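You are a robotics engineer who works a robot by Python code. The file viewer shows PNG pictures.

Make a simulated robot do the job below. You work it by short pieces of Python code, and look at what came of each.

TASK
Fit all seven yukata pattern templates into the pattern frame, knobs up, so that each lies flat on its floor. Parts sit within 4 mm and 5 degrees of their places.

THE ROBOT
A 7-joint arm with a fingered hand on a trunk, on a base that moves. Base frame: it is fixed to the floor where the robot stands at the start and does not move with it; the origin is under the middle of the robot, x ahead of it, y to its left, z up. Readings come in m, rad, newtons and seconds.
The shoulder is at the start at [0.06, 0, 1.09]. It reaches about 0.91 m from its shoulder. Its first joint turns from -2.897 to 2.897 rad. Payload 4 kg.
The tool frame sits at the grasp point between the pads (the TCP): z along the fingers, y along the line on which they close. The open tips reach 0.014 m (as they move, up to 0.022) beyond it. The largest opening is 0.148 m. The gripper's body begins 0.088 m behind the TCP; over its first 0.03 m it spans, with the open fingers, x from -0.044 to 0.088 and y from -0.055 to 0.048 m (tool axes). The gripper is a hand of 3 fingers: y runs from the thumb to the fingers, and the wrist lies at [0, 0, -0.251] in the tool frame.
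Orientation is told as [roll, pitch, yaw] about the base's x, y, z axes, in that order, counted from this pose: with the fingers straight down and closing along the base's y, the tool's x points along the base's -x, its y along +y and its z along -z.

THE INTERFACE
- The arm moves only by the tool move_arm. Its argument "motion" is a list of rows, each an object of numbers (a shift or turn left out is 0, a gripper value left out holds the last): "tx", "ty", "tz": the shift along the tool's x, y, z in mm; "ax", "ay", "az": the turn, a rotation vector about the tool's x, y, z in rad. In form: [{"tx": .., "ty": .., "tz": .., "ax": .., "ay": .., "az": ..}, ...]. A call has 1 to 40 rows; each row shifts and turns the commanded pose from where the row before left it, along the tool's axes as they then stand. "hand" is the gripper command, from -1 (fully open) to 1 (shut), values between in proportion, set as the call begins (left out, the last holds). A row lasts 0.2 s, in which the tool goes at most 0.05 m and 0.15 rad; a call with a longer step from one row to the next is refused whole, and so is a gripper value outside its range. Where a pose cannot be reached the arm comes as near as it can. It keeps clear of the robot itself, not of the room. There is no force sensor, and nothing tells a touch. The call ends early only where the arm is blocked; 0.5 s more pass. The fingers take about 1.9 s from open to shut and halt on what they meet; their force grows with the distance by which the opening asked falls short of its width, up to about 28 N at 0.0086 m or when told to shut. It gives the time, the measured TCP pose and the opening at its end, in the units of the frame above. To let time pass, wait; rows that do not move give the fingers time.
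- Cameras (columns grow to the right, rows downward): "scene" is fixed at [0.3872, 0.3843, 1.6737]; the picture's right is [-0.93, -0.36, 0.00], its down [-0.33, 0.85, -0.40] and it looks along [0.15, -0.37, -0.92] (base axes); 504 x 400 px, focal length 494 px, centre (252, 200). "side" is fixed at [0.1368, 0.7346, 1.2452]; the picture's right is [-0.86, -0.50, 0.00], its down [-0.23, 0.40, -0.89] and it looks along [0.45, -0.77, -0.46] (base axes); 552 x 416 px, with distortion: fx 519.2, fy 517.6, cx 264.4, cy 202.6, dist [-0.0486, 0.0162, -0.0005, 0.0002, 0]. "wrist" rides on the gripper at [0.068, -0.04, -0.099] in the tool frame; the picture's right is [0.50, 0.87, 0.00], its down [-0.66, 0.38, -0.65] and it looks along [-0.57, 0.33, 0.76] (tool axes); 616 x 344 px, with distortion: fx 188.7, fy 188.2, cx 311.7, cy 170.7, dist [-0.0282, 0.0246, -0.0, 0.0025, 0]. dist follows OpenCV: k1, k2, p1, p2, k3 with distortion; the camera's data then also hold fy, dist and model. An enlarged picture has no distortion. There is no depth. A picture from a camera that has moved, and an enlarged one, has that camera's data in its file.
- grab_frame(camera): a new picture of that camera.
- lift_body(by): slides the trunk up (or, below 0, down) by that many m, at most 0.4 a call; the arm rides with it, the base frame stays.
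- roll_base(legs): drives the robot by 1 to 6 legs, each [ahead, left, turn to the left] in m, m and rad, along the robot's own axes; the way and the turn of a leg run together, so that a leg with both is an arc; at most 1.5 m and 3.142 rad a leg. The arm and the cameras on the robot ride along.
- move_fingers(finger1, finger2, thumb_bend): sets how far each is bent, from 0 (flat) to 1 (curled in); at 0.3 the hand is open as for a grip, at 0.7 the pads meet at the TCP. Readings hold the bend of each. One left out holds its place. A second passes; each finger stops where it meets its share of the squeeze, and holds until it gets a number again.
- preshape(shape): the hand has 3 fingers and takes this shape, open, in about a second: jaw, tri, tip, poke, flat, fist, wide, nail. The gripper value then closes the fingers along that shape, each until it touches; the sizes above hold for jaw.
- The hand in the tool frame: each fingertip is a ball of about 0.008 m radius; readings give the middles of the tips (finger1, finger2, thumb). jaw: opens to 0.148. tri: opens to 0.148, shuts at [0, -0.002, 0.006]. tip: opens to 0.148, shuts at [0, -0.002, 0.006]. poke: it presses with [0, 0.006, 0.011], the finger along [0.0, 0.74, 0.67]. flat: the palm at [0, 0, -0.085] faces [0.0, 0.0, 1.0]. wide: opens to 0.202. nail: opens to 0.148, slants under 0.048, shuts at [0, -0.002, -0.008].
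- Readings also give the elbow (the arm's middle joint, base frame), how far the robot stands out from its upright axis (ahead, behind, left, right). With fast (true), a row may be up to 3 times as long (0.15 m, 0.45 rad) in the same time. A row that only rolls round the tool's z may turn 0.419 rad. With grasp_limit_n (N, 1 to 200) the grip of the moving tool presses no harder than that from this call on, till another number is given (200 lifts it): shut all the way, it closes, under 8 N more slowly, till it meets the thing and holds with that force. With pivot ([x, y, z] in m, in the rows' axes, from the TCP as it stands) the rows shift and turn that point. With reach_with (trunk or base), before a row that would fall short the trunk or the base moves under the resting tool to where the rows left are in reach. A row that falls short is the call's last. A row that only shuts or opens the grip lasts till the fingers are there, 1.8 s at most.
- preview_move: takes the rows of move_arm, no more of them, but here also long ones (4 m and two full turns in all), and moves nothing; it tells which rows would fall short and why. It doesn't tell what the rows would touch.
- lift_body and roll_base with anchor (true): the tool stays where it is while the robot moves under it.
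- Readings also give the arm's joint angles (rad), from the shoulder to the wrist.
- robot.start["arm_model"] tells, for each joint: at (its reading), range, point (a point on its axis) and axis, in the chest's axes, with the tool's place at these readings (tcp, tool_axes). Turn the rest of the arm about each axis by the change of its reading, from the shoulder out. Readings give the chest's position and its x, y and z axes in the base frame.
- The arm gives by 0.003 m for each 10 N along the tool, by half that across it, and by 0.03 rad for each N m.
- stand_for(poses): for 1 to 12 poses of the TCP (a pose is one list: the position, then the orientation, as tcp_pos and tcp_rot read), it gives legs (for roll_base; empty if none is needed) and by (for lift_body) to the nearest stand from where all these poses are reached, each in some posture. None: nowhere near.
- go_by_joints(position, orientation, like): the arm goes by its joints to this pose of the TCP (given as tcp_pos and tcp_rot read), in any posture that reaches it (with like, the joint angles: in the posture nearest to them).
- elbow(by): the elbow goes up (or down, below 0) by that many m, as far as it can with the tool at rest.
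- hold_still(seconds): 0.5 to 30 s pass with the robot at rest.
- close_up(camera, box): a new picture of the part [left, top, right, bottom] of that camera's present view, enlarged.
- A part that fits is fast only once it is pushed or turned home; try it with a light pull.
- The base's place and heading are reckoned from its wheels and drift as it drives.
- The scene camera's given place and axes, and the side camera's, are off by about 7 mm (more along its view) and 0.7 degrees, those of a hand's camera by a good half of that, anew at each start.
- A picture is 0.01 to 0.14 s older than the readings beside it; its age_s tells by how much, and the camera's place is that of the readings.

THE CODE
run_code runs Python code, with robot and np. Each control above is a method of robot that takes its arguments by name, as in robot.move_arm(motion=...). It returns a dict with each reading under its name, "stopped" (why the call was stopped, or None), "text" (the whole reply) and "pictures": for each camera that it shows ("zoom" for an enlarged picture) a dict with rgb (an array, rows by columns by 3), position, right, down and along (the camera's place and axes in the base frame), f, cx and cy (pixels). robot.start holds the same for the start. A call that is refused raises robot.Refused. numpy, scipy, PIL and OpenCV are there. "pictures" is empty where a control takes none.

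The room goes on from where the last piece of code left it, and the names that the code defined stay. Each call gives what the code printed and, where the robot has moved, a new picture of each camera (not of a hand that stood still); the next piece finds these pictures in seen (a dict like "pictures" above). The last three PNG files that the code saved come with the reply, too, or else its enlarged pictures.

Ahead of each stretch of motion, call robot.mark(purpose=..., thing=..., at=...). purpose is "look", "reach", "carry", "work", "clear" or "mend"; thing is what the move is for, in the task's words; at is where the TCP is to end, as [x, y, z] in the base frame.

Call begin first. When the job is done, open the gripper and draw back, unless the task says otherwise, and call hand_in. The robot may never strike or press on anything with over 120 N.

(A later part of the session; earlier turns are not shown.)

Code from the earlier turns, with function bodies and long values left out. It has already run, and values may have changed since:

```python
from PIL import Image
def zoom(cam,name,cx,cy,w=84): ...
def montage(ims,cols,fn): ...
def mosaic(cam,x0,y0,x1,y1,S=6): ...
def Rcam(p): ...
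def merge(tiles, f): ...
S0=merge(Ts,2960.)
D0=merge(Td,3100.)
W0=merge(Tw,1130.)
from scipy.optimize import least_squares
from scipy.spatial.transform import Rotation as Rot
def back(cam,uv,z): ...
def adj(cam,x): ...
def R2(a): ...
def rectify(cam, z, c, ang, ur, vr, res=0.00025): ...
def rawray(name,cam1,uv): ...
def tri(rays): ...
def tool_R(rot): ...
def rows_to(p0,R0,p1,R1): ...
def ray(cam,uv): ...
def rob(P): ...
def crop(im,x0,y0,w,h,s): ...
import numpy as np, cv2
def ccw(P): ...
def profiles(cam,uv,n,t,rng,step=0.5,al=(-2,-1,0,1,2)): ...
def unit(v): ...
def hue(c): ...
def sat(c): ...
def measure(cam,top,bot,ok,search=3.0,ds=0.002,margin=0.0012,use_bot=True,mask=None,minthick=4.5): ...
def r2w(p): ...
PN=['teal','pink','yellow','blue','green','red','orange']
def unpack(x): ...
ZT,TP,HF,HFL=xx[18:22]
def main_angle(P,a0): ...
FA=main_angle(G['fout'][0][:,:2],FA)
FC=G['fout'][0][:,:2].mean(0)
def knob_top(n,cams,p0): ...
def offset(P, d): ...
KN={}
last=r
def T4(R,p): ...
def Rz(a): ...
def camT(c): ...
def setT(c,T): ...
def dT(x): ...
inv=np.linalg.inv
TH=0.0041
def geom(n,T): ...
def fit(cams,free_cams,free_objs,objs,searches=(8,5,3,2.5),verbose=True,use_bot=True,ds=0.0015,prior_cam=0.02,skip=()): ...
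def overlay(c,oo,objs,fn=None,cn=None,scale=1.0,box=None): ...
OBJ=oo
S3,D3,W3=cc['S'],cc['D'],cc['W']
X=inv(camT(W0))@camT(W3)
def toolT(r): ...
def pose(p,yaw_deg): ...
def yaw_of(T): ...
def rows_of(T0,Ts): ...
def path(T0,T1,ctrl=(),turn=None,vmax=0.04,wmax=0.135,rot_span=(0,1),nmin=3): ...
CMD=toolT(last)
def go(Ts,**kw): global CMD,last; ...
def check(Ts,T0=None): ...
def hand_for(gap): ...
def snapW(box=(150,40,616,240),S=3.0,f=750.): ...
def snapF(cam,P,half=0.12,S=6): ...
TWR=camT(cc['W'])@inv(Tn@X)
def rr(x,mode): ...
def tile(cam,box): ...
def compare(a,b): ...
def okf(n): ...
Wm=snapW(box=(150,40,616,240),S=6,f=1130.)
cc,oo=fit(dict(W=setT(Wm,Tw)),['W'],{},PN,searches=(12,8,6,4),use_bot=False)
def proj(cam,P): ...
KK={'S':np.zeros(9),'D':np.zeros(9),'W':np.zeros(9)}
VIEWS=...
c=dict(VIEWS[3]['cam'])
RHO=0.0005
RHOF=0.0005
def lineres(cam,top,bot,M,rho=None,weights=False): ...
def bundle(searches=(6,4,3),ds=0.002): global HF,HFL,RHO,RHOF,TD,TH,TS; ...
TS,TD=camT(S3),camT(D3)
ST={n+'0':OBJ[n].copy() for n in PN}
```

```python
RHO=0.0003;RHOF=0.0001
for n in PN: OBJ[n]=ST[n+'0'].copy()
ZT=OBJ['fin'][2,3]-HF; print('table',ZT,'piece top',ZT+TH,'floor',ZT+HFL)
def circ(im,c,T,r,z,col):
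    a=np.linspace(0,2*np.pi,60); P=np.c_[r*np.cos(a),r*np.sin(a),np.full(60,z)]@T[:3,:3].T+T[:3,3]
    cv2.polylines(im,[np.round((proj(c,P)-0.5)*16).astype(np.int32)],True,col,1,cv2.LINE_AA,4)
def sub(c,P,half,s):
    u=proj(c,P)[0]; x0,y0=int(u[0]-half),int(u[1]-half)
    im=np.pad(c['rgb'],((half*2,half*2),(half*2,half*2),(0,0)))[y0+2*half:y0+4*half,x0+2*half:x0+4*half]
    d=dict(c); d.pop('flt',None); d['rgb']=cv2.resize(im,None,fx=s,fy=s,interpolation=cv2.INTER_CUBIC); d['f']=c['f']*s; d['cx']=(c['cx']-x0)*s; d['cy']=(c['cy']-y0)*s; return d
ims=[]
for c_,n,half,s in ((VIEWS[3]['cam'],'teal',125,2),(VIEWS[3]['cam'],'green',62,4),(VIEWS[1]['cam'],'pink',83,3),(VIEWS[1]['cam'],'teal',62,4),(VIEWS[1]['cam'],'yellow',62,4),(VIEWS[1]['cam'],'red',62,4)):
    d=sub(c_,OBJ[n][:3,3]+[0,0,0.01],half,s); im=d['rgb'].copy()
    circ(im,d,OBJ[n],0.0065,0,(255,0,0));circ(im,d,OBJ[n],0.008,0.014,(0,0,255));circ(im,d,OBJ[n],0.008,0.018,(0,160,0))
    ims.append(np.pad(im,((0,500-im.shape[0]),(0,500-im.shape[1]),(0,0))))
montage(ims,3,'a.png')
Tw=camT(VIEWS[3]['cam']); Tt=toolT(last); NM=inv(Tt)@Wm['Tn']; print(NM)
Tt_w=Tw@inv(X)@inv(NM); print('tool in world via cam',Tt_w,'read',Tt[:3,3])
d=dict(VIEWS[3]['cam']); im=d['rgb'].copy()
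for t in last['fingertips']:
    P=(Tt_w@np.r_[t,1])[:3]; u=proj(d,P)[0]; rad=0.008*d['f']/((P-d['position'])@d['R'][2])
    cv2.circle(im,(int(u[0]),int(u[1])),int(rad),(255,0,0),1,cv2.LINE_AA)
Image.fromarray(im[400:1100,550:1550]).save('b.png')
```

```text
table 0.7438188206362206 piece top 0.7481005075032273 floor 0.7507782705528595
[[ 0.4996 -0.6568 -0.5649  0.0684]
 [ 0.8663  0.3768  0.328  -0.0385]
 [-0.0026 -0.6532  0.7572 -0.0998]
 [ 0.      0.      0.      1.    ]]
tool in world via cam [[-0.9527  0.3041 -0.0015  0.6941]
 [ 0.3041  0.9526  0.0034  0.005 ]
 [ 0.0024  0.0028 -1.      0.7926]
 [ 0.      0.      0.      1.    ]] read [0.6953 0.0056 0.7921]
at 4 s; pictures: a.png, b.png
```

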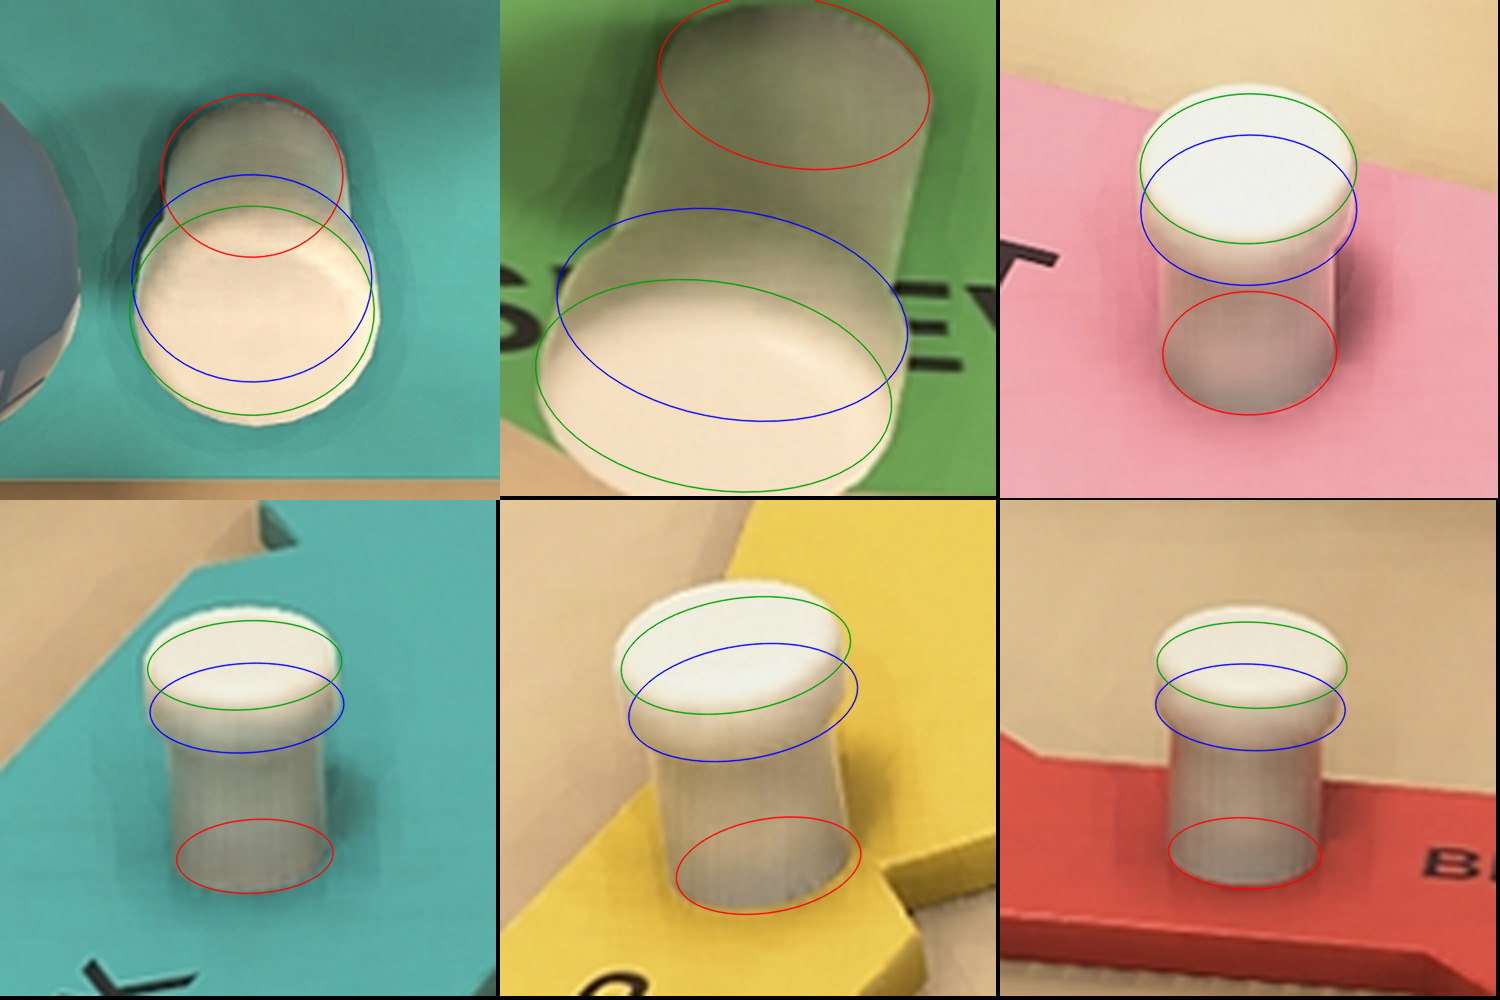

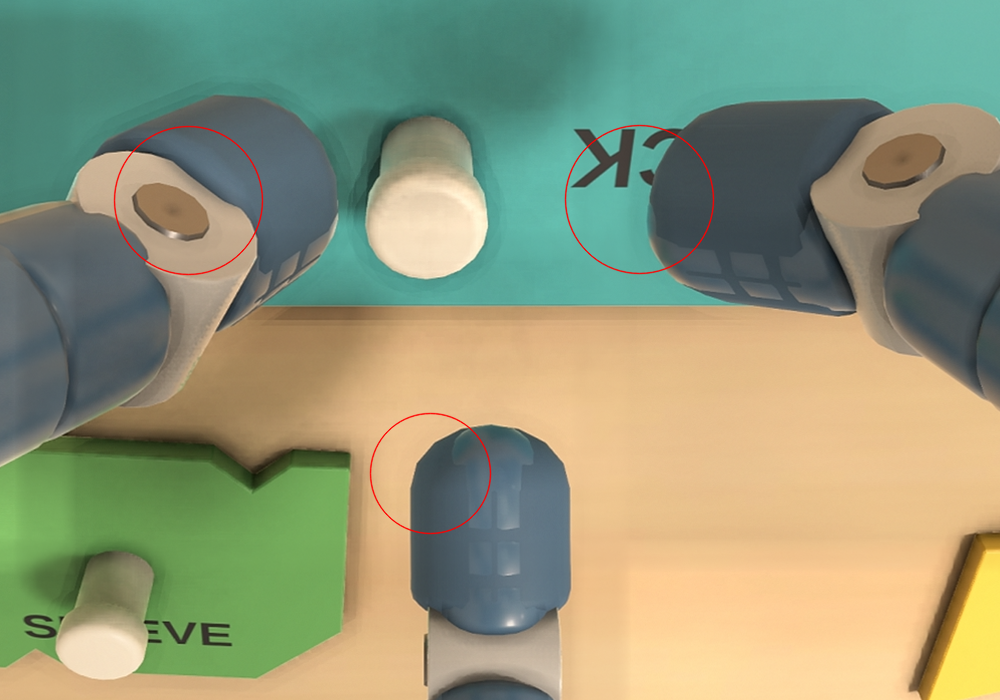

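```python
Dm=snapF('side',np.array([[0.64,0.0,0.76],[0.76,0.0,0.83],[0.64,0.0,0.83],[0.7,0.04,0.76]]))
Sm=snapF('scene',np.array([[0.64,-0.05,0.76],[0.76,0.06,0.83],[0.64,0.06,0.83],[0.76,-0.05,0.9]]))
d1=sub(Dm,[0.695,0.008,0.795],190,2.5); d2=sub(Sm,[0.695,0.008,0.81],190,2.5)
montage([d1['rgb'],d2['rgb']],2,'a.png')
```

```text
at 4 s; pictures: a.png
```

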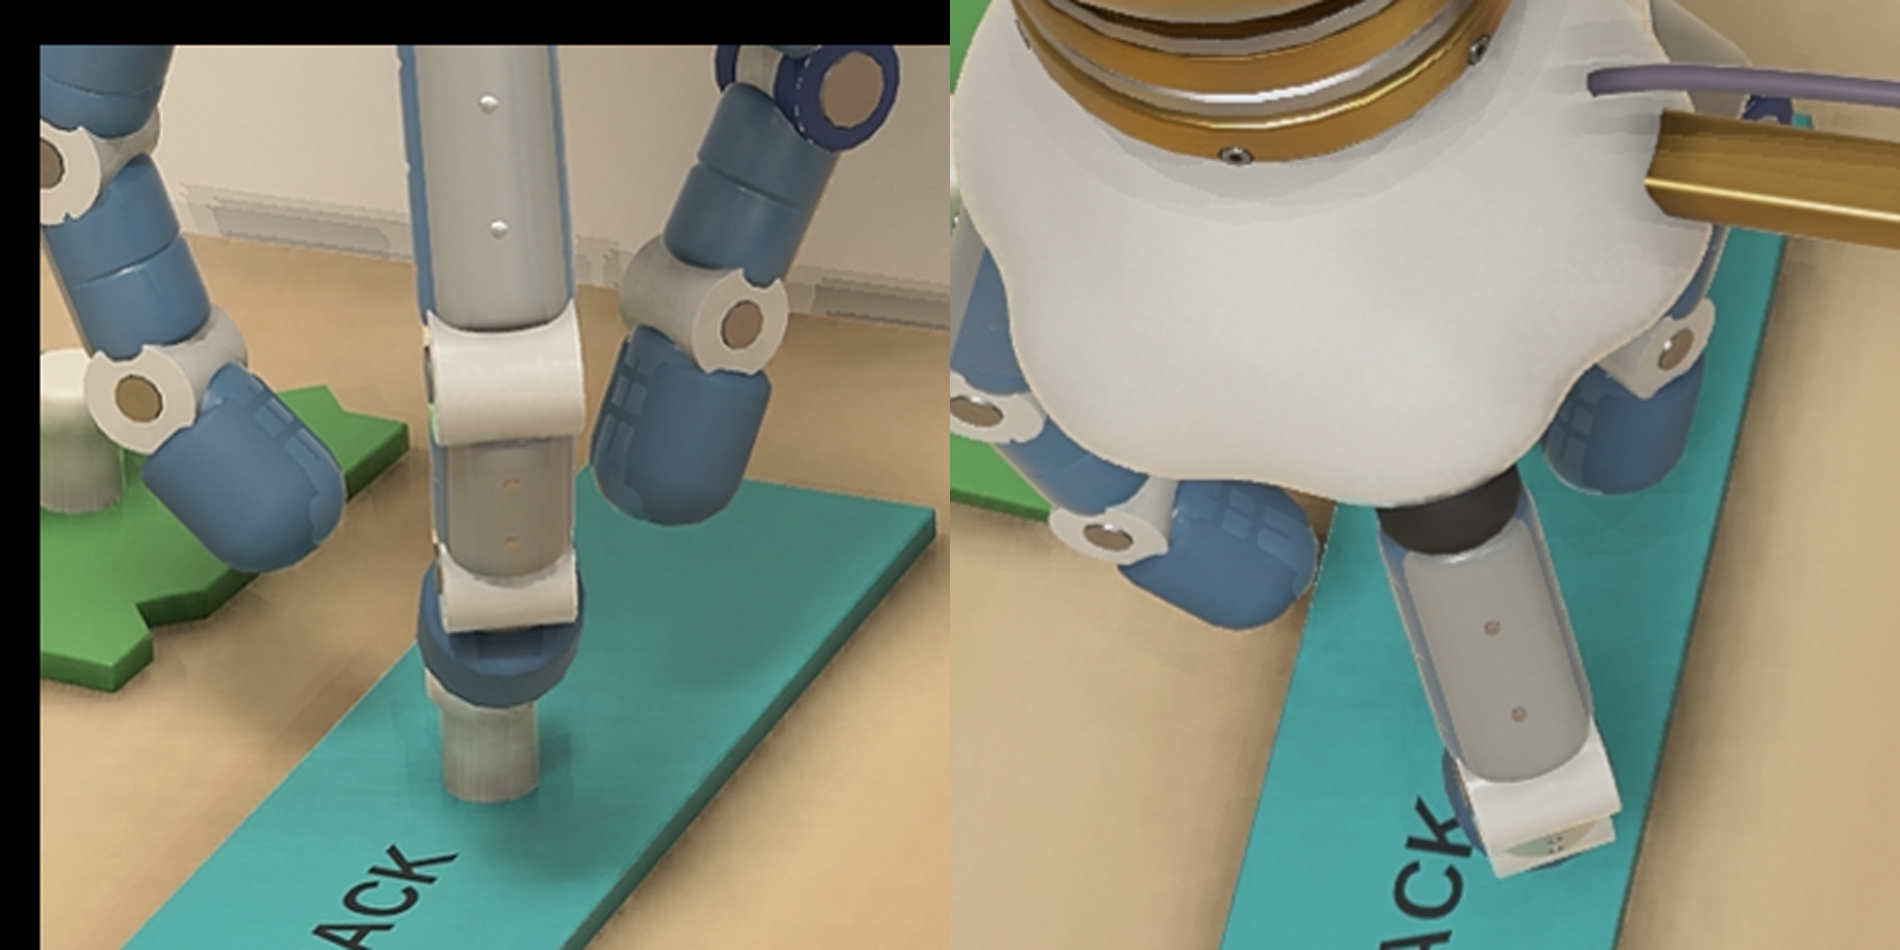

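```python
cw=VIEWS[3]['cam']
tips=[]
for nm,w_,d_,s_ in (('f1',(1302,600),(502,627),None),('f2',(1040,905),(270,497),(1245-950,557)),('th',(790,596),(667,450),(1615-950,423))):
    rays=[ray(cw,w_),ray(d1,d_)]+([ray(d2,s_)] if s_ else [])
    P,e=tri(rays); tips.append(P); print(nm,P,e,'R',[round(rr_*((P-c_['position'])@c_['R'][2])/c_['f'],4) for rr_,c_ in ((100 if nm!='f2' else 79,cw),(77,d1))])
tips=np.array(tips); rd=np.array([(Tt@np.r_[t,1])[:3] for t in last['fingertips']])
print(rd); print(tips-rd,(tips-rd).mean(0))
print('thumb axle',tri([ray(cw,(721,611)),ray(d1,(742,324)),ray(d2,(1675-950,349))]))
```

```text
f1 [0.671  0.0349 0.7909] [0.0, 0.0] R [np.float64(0.0104), np.float64(0.0098)]
f2 [0.7198 0.0195 0.7908] [0.001, 0.0004, 0.0006] R [np.float64(0.0102), np.float64(0.0101)]
th [ 0.6814 -0.017   0.7914] [0.0002, 0.0004, 0.0002] R [np.float64(0.0103), np.float64(0.0102)]
[[ 0.6767  0.0254  0.7863]
 [ 0.7226  0.0122  0.7859]
 [ 0.6871 -0.0221  0.7861]]
[[-0.0057  0.0095  0.0046]
 [-0.0028  0.0073  0.0049]
 [-0.0057  0.0051  0.0053]] [-0.0047  0.0073  0.0049]
thumb axle (array([ 0.6721, -0.0215,  0.8103]), [0.0001, 0.0001, 0.0])
at 4 s; pictures: none, as the robot has not moved
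```

```python
TWR=T4(np.eye(3),[-0.0047,0.0073,0.0027])
TC=inv(TWR@Tt)@camT(cw)      # tool -> true camera
CAL=[(Tt.copy(),camT(cw),list(last['joint angles']))]
print(TC)
def aim(Tw_goal,Tw_now=None):
    """command that should bring the tool (world) to Tw_goal, keeping the present offset between command and truth"""
    if Tw_now is None: Tw_now=TWR@toolT(last)
    T=np.eye(4); T[:3,3]=CMD[:3,3]+(Tw_goal[:3,3]-Tw_now[:3,3])
    T[:3,:3]=Tw_goal[:3,:3]@Tw_now[:3,:3].T@CMD[:3,:3]
    return T
HG=0.019   # TCP above the template's top face
goal=pose(OBJ['teal'][:3,3]+[0,0,HG],-18)
T1=aim(goal)
Ts=path(CMD,T1,ctrl=[T1[:3,3]+[0,0,0.02]],vmax=0.012)
robot.mark(purpose='reach',thing='BACK template',at=T1[:3,3].tolist())
r=go(Ts)
def look(objs,box=(130,20,500,200),frame=False,free={},S=6,searches=(20,12,7,4,3),show='a.png'):
    Wm=snapW(box=box,S=S,f=1130.)
    Tt=toolT(last)
    cc,oo=fit(dict(W=setT(Wm,TWR@Tt@TC)),['W'],free,objs,searches=searches)
    Tw=camT(cc['W']); tw=Tw@inv(TC); pr=TWR@Tt
    print('tool world',tw[:3,3],'yaw',round(yaw_of(tw),2),'vs predicted mm',np.round((tw[:3,3]-pr[:3,3])*1000,2),'mrad',np.round(Rot.from_matrix(tw[:3,:3]@pr[:3,:3].T).as_rotvec()*1000,1))
    if show: overlay(cc['W'],oo,objs,show,'W',scale=min(1,1600/Wm['rgb'].shape[1]))
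    return cc['W'],oo,tw
def fit(cams,free_cams,free_objs,objs,searches=(8,5,3,2.5),verbose=True,use_bot=True,ds=0.0015,prior_cam=0.02,skip=()):
    cams=dict(cams); O=dict(OBJ)
    for c in cams.values():
        if 'flt' not in c: c['flt']=c['rgb'].astype(np.float32)
    def apply(x):
        j=0; cc=dict(cams); oo=dict(O)
        for cn in free_cams: cc[cn]=setT(cams[cn],camT(cams[cn])@dT(x[j:j+6])); j+=6
        for n,d in free_objs.items():
            oo[n]=O[n]@dT(x[j:j+6] if d==6 else np.r_[x[j:j+2],0,0,0,x[j+2]]); j+=d
        return cc,oo
    nx=6*len(free_cams)+sum(free_objs.values()); x=np.zeros(nx)
    rho=lambda n: RHOF if n in ('fin','fout') else RHO
    for sr in searches:
        cc,oo=apply(x)
        MM={(cn,n):measure(c,*geom(n,oo[n]),okf(n),search=sr if cn=='W' else min(sr,8),ds=ds,use_bot=use_bot) for cn,c in cc.items() for n in objs if (cn in free_cams or n in free_objs) and (cn,n) not in skip}
        def res(x):
            cc,oo=apply(x)
            return np.concatenate([lineres(cc[cn],*geom(n,oo[n]),M,rho(n),True) for (cn,n),M in MM.items()]+[x/prior_cam])
        s=least_squares(res,x,loss='cauchy' if sr<6 else 'soft_l1',f_scale=max(1.5,sr/4),x_scale=0.001,max_nfev=25); x=s.x
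    cc,oo=apply(x)
    if verbose:
        print('fit:',' '.join('%s/%s:%d(%.2f)'%(cn,n,len(M),np.median(np.abs(lineres(cc[cn],*geom(n,oo[n]),M,rho(n))))) for (cn,n),M in MM.items() if len(M)))
    fit.MM=MM; fit.cov=np.linalg.inv(s.jac.T@s.jac)
    return cc,oo
cw,oo,tw=look(['teal','green','yellow','blue'],box=(130,40,616,240))
print('goal err mm',(tw[:3,3]-goal[:3,3])*1000)
Dm=snapF('side',np.array([[0.64,0.0,0.74],[0.76,0.0,0.81],[0.64,0.0,0.81],[0.7,0.04,0.74]]))
Image.fromarray(sub(Dm,[0.696,0.005,0.77],150,2.5)['rgb']).save('b.png')
```

```text
[[ 0.4969 -0.6559 -0.5682  0.0622]
 [ 0.8678  0.3744  0.3267 -0.0447]
 [-0.0015 -0.6554  0.7552 -0.0976]
 [ 0.      0.      0.      1.    ]]
rows 5 stopped None tcp [0.7006, -0.0026, 0.765] [-0.003, -0.001, -0.317] err mm [-0.48  1.41 -2.3 ] err mrad [0.3 1.  3.3]
gap 0.0417 tips [[0.0262, 0.0143, 0.0062], [-0.025, 0.0136, 0.0062], [-0.0006, -0.0289, 0.0059]] q [-0.035, 1.026, -0.127, 1.391, 0.159, 0.735, -1.405] chest [0.0917, 0.0249, 1.0888] t 5.4
fit: W/teal:302(0.35) W/green:162(1.05) W/yellow:250(0.78) W/blue:70(0.24)
tool world [0.6949 0.0044 0.7673] yaw -18.12 vs predicted mm [-1.03 -0.35 -0.38] mrad [-1.5 -2.2  0.7]
goal err mm [-1.3069 -1.034   0.2225]
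at 5 s; pictures: scene, wrist, side, a.png, b.png
```

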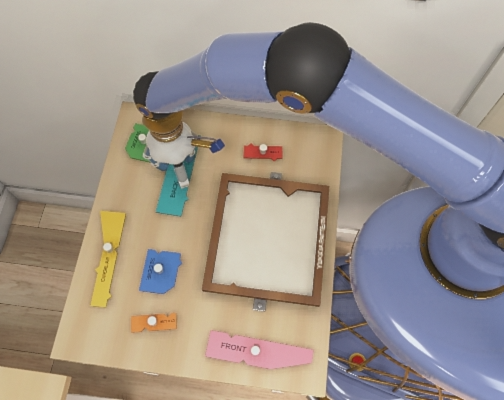

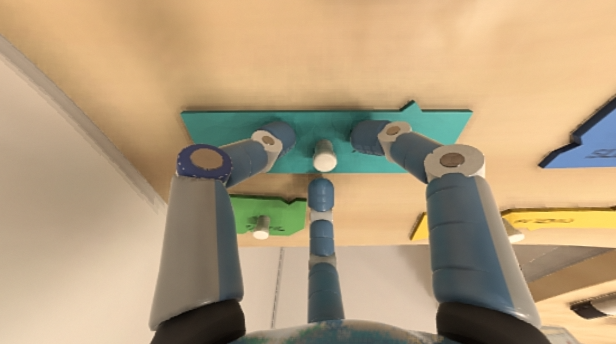

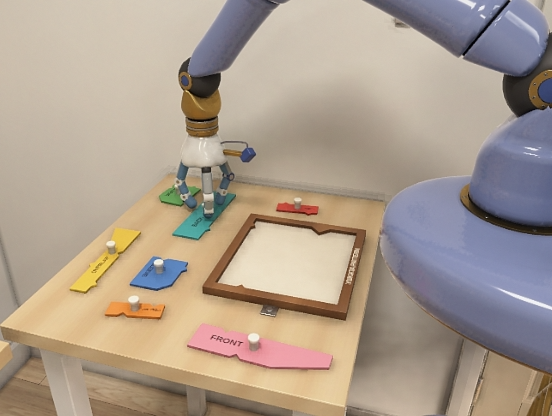

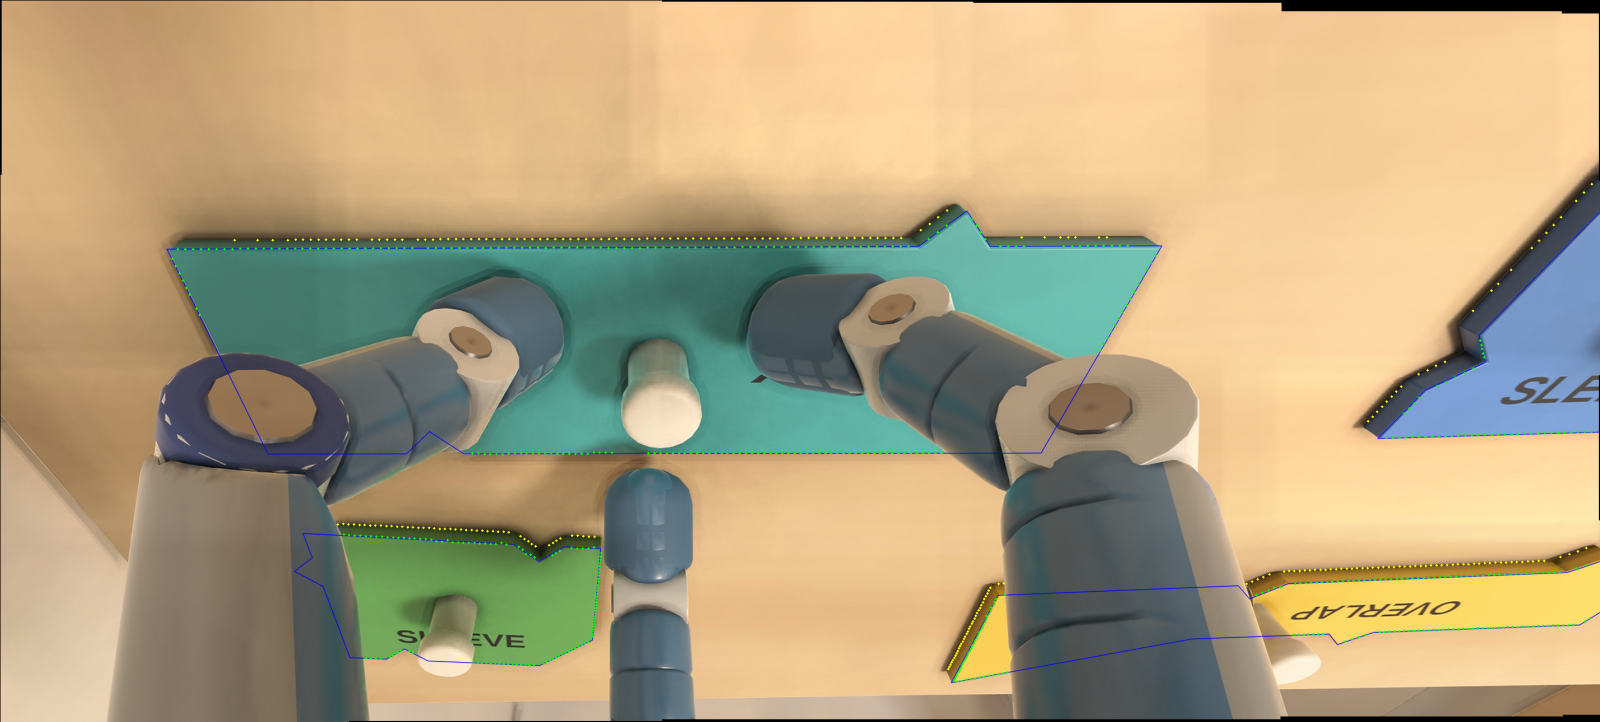

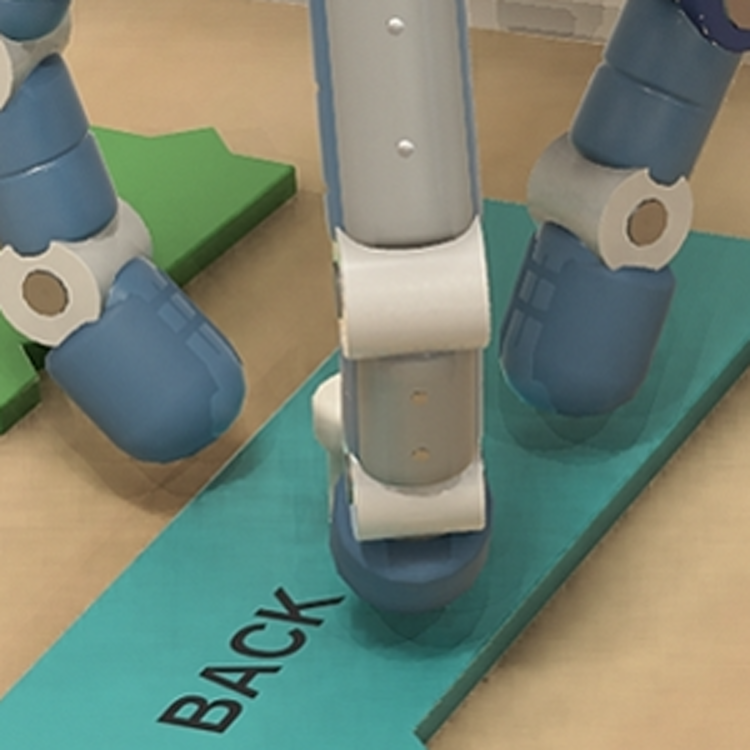

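```python
CAL.append((toolT(last),camT(cw),list(last['joint angles'])))
def grip(hand,**kw):
    global last
    r=robot.move_arm(motion=[{'tx':0}],hand=hand,**kw); last=r
    print('gap',r['finger_gap'],'tips',r['fingertips'],'bend',r['bend'],'tcp',r['tcp_pos'],r['tcp_rot'],'t',r['clock'],r['stopped'])
    return r
r=grip(1,grasp_limit_n=15)
cw,oo,tw=look(['teal','green','yellow','blue'],box=(130,40,616,240),free={'teal':6})
def describe(n,T,ref=None):
    ref=OBJ[n] if ref is None else ref
    print(n,'shift mm',np.round((T[:3,3]-ref[:3,3])*1000,2),'rot mrad',np.round(Rot.from_matrix(T[:3,:3]@ref[:3,:3].T).as_rotvec()*1000,1))
describe('teal',oo['teal'])
print('in tool',inv(tw)@oo['teal'])
Dm=snapF('side',np.array([[0.64,0.0,0.74],[0.76,0.0,0.81],[0.64,0.0,0.81],[0.7,0.04,0.74]]))
Image.fromarray(sub(Dm,[0.696,0.005,0.77],150,2.5)['rgb']).save('b.png')
```

```text
gap 0.012 tips [[0.0135, 0.0069, 0.0046], [-0.0113, 0.0064, 0.0051], [0.0001, -0.0117, 0.0047]] bend [0.67, 0.68, 0.67] tcp [0.7009, -0.0025, 0.7648] [-0.003, -0.002, -0.317] t 7.3 None
fit: W/teal:215(0.16) W/green:122(0.27) W/yellow:222(0.85) W/blue:64(0.27)
tool world [0.6954 0.0042 0.7672] yaw -18.04 vs predicted mm [-0.76 -0.62 -0.29] mrad [-1.  -0.3  2.1]
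teal shift mm [-0.94 -0.41  0.6 ] rot mrad [-1.  -2.5 24. ]
in tool [[-0.5206 -0.8538  0.0001  0.0005]
 [-0.8538  0.5206 -0.0037  0.0008]
 [ 0.0031 -0.0021 -1.      0.0185]
 [ 0.      0.      0.      1.    ]]
at 7 s; pictures: scene, wrist, side, a.png, b.png
```

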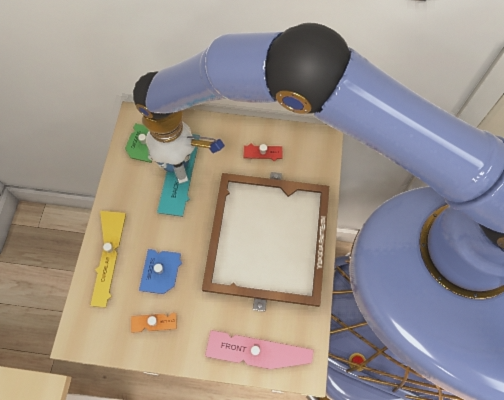

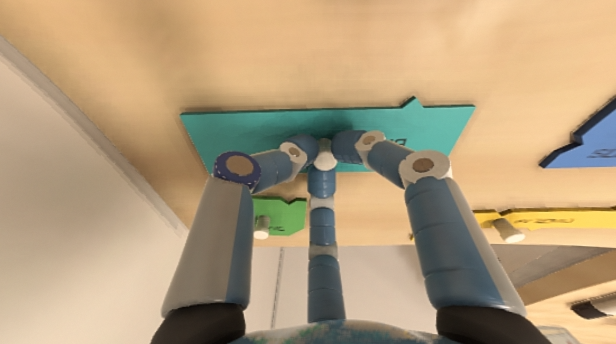

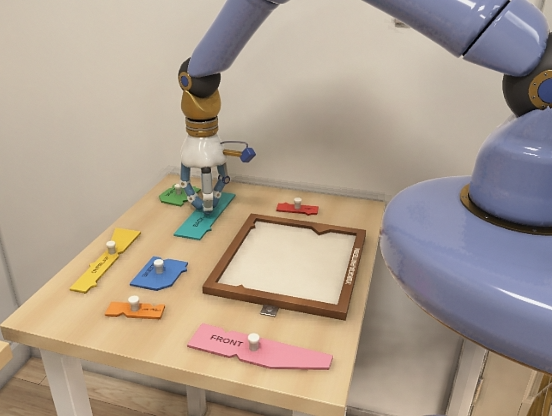

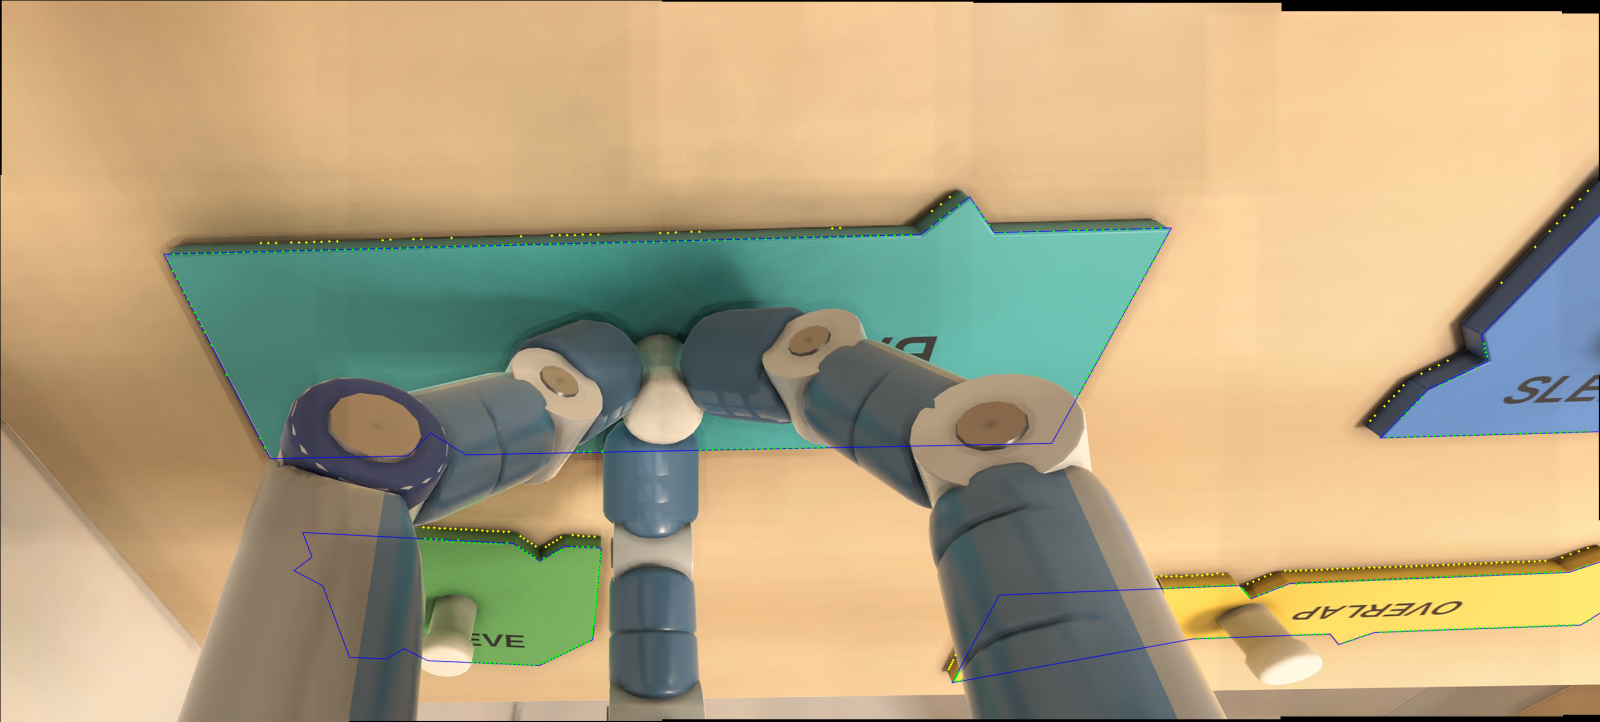

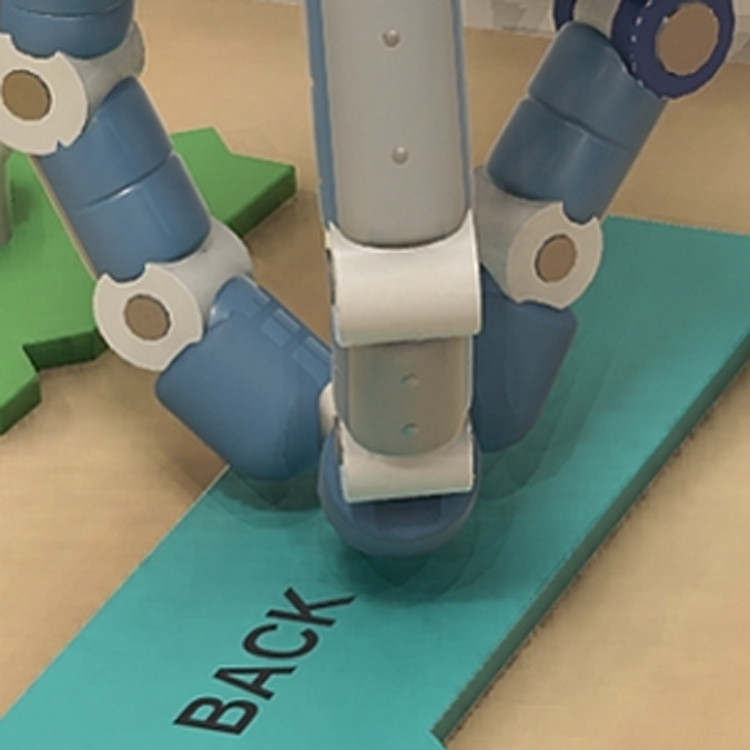

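```python
def slot(n,du=0,dv=0,dz=0,dyaw=0):
    T=OBJ['fin']@T4(Rz(dyaw),[KN[n][0]+du,KN[n][1]+dv,0]); T[2,3]=ZT+HFL+TH+dz; return T
def carry(n,Tp_now,tw,goal_piece,turn,up=0.09,down=0.06,mid=(),rot_span=(0.15,0.88),dry=False):
    G_=inv(tw)@Tp_now; goal=goal_piece@inv(G_); T1=aim(goal,tw)
    p0=CMD[:3,3];p1=T1[:3,3]
    Ts=path(CMD,T1,ctrl=[p0+[0,0,up*0.6],p0+[0,0,up],*mid,p1+[0,0,down],p1+[0,0,down*0.55]],turn=turn,rot_span=rot_span,vmax=0.03)
    print('z of rows',np.round([T[2,3] for T in Ts],3)); print('yaw',np.round([yaw_of(T) for T in Ts]))
    pv=robot.preview_move(motion=rows_of(CMD,Ts))['text']; print(pv.split('\n')[0])
    if dry or not pv.startswith('every row'): return Ts,G_
    robot.mark(purpose='carry',thing=NAME[n],at=T1[:3,3].tolist())
    go(Ts); return Ts,G_
NAME=dict(teal='BACK template',pink='FRONT template',yellow='OVERLAP template',blue='blue SLEEVE template',green='green SLEEVE template',red='BELT template',orange='COLLAR template')
Ts,GR=carry('teal',oo['teal'],tw,slot('teal',dv=-0.0012,dz=0.0145),turn=90,up=0.07,down=0.05)
```

```text
z of rows [0.777 0.796 0.807 0.813 0.818 0.821 0.823 0.825 0.826 0.826 0.826 0.825 0.824 0.822 0.819 0.815 0.808 0.796 0.788]
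yaw [-18. -18. -12.  -6.  -0.   5.  11.  17.  22.  28.  34.  39.  45.  51.  57.  63.  69.  72.  72.]
every row is in reach
rows 19 stopped None tcp [0.4592, 0.141, 0.7871] [0.0, 0.001, 1.264] err mm [ 1.19  0.32 -1.06] err mrad [0.6 2.9 3.3]
gap 0.0126 tips [[0.0132, 0.0059, 0.0055], [-0.0099, 0.0067, 0.005], [-0.0007, -0.0111, 0.0049]] q [-0.222, 0.609, 0.157, 2.32, -0.394, 0.237, -2.1] chest [0.0915, 0.0249, 1.0888] t 11.6
at 12 s; pictures: scene, wrist, side
```

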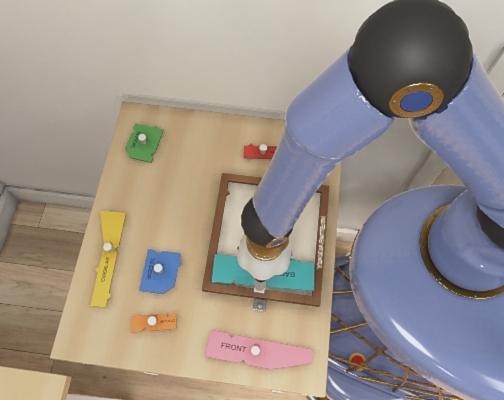

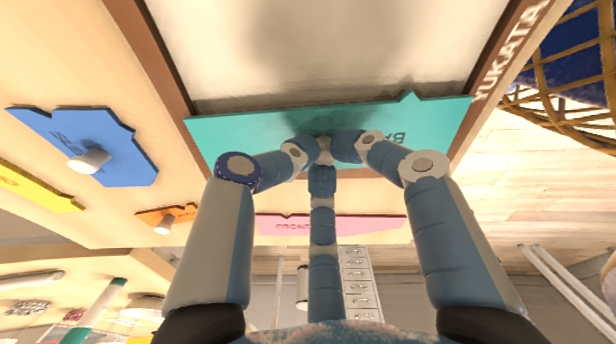

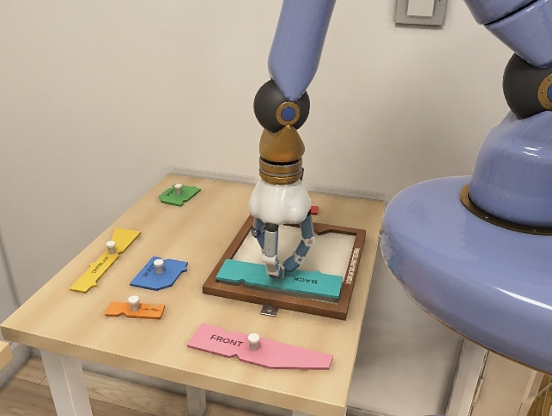

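```python
def rel(n,T):
    d=inv(slot(n))@T; a=Rot.from_matrix(d[:3,:3]).as_rotvec()
    print('%s vs slot: du %.2f dv %.2f dz %.2f mm | tilt about u %.1f v %.1f | yaw %.1f mrad'%(n,*(d[:3,3]*1000),*(a*1000)))
    return d
def coarse(cam,n,T0,yaws=np.arange(-0.14,0.141,0.02)):
    best=None
    for a in yaws:
        T=T0@dT([0,0,0,0,0,a]); M=measure(cam,*geom(n,T),okf(n),search=14,ds=0.004,use_bot=False)
        if best is None or len(M)>best[0]: best=(len(M),T,a)
    return best[1]
def held(n,others,G_,box=(60,0,570,240),fixed=True,show=True,search_yaw=True):
    """pose of the held template and of the tool, in the world"""
    Wm=snapW(box=box,S=6,f=1130.); Tt=toolT(last)
    cc,_=fit(dict(W=setT(Wm,TWR@Tt@TC)),['W'],{},others,searches=(30,18,10,5),ds=0.003,verbose=False)
    tw=camT(cc['W'])@inv(TC); keep=OBJ[n]
    OBJ[n]=coarse(cc['W'],n,tw@G_) if search_yaw else tw@G_
    cc,oo=fit(cc,[],{n:6},[n],searches=(20,12,7,4),verbose=False); OBJ[n]=oo[n]
    cw_only=oo[n].copy()
    if fixed:
        c0=np.r_[FC,ZT+0.015]; pts=np.array([c0+np.r_[R2(FA)@[a*0.12,b*0.13],0] for a in(-1,1) for b in(-1,1)])
        cc['S']=snapF('scene',pts); cc['D']=snapF('side',pts)
    cc,oo=fit(cc,['W'],{n:6},others+[n],searches=(6,4,3))
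    tw=camT(cc['W'])@inv(TC); pr=TWR@Tt; OBJ[n]=oo[n]
    CAL.append((Tt,camT(cc['W']),list(last['joint angles'])))
    print('tool world',tw[:3,3],'yaw',round(yaw_of(tw),2),'vs predicted mm',np.round((tw[:3,3]-pr[:3,3])*1000,2),'mrad',np.round(Rot.from_matrix(tw[:3,:3]@pr[:3,:3].T).as_rotvec()*1000,1))
    print('(wrist only)',end=' '); rel(n,cw_only); rel(n,oo[n])
    Gn=inv(tw)@oo[n]; d=inv(G_)@Gn; print('moved in hand mm',np.round(d[:3,3]*1000,2),'mrad',np.round(Rot.from_matrix(d[:3,:3]).as_rotvec()*1000,1))
    if show:
        overlay(cc['W'],oo,others+[n],'a.png','W',scale=1500/Wm['rgb'].shape[1])
        if fixed:
            a=overlay(cc['S'],oo,[n],None,'S'); b=overlay(cc['D'],oo,[n],None,'D')
            h=max(a.shape[0],b.shape[0]); im=np.hstack([np.pad(i,((0,h-i.shape[0]),(0,0),(0,0))) for i in (a,b)])
            s=min(1,1800/im.shape[1]); Image.fromarray(cv2.resize(im,None,fx=s,fy=s,interpolation=cv2.INTER_AREA)).save('b.png')
    held.cc=cc
    return oo[n],tw,Gn
Tp,tw,GR2=held('teal',['fin','fout','blue','orange','pink','yellow'],GR)
```

```text
fit: W/fin:105(0.86) W/fout:37(0.21) W/blue:132(0.62) W/orange:150(0.71) W/pink:345(0.39) W/yellow:49(1.31) W/teal:247(0.37) S/teal:122(0.14) D/teal:372(0.15)
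tool world [0.4536 0.1468 0.7893] yaw 72.44 vs predicted mm [-0.93 -1.47 -0.54] mrad [ 3.2 -1.5  0.3]
(wrist only) teal vs slot: du 0.12 dv -3.63 dz 12.78 mm | tilt about u 14.9 v -11.1 | yaw 48.5 mrad
teal vs slot: du 0.39 dv -3.54 dz 12.32 mm | tilt about u 11.1 v -8.6 | yaw 45.2 mrad
moved in hand mm [-0.26 -0.17 -3.37] mrad [  7.1 -10.   47. ]
at 12 s; pictures: a.png, b.png
```

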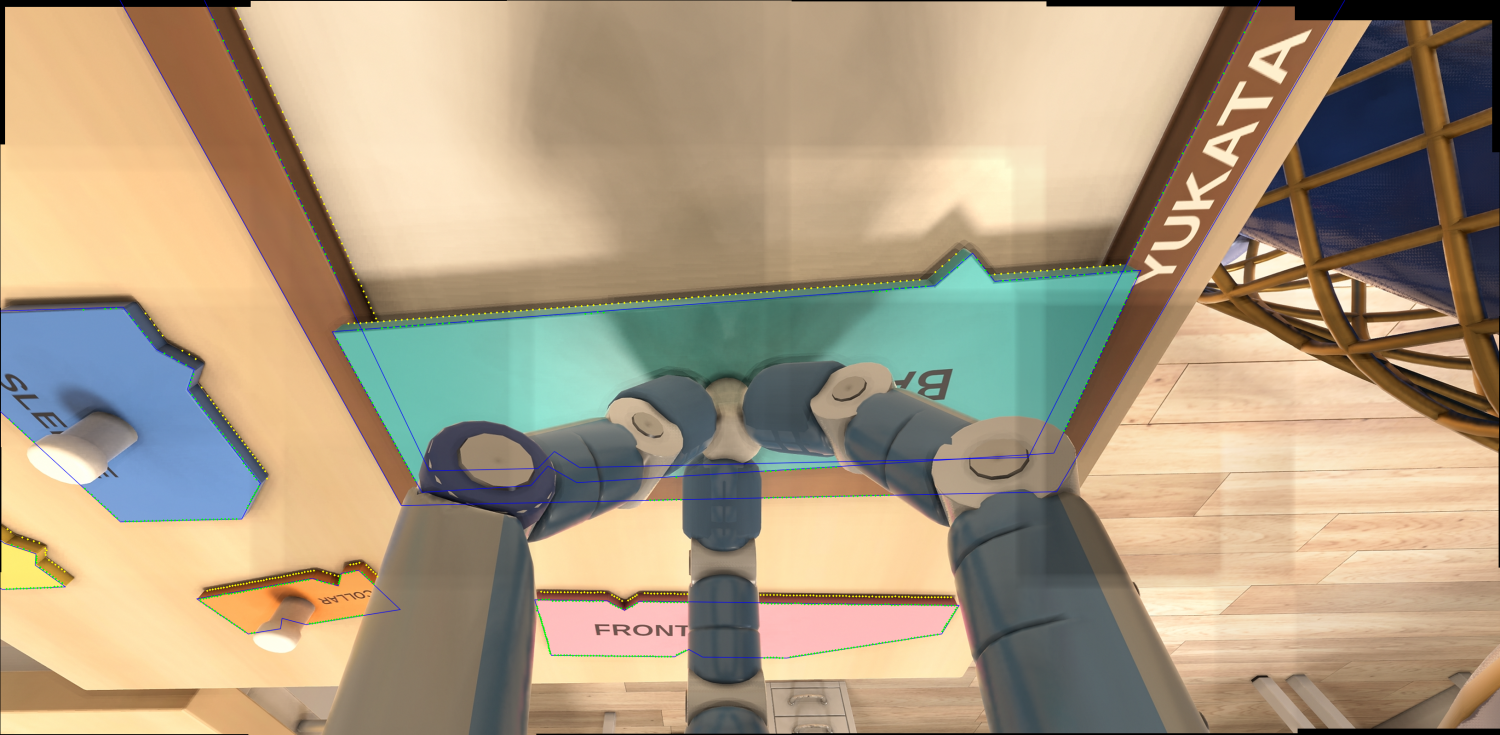

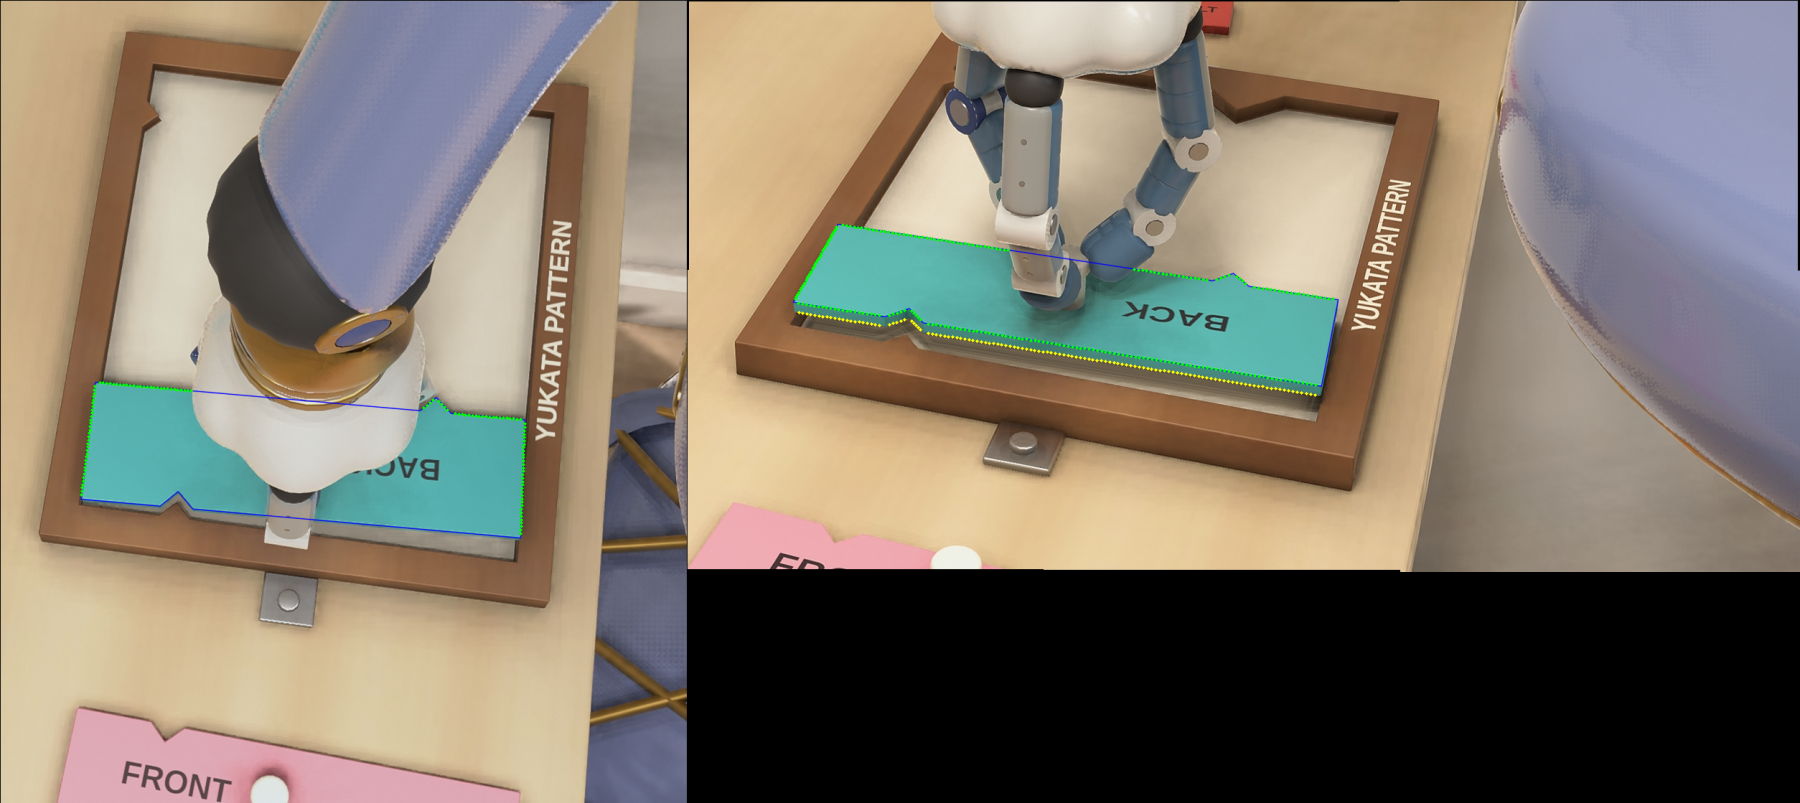

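```python
a=sub(held.cc['D'],Tp[:3,3]+[0,0,0.018],130,3.5)['rgb']; b=sub(held.cc['W'],Tp[:3,3]+[0,0,0.012],300,1.5)['rgb']
Tp2,tw2,GR3=held('teal',['fin','fout','blue','orange','pink','yellow'],GR2,show=False,search_yaw=False)
montage([a,b],2,'a.png')
print(robot.grab_frame(camera='wrist')['text'])
for c_ in ('W',):
    c=held.cc[c_]
    for u in [(200,150),(350,300),(2200,100),(2050,350),(1000,820),(420,100)]:
        col=c['rgb'][u[1],u[0]]; print(u,col,hue(col).round(),sat(col).round(2))
```

```text
fit: W/fin:108(0.97) W/fout:36(0.20) W/blue:132(0.64) W/orange:150(0.78) W/pink:345(0.41) W/yellow:50(1.39) W/teal:244(0.34) S/teal:122(0.13) D/teal:372(0.15)
tool world [0.4536 0.1468 0.7893] yaw 72.44 vs predicted mm [-0.94 -1.46 -0.54] mrad [ 3.1 -1.4  0.3]
(wrist only) teal vs slot: du 0.39 dv -3.85 dz 12.77 mm | tilt about u 17.2 v -7.7 | yaw 45.8 mrad
teal vs slot: du 0.39 dv -3.54 dz 12.32 mm | tilt about u 11.0 v -8.6 | yaw 45.2 mrad
moved in hand mm [ 0. -0. -0.] mrad [-0.  0.  0.]
taken
(200, 150) [225 180 128] 32.0 0.43
(350, 300) [226 181 129] 32.0 0.43
(2200, 100) [228 202 168] 34.0 0.26
(2050, 350) [217 191 157] 34.0 0.28
(1000, 820) [119 200 184] 169.0 0.4
(420, 100) [148  94  60] 23.0 0.59
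at 12 s; pictures: a.png
```

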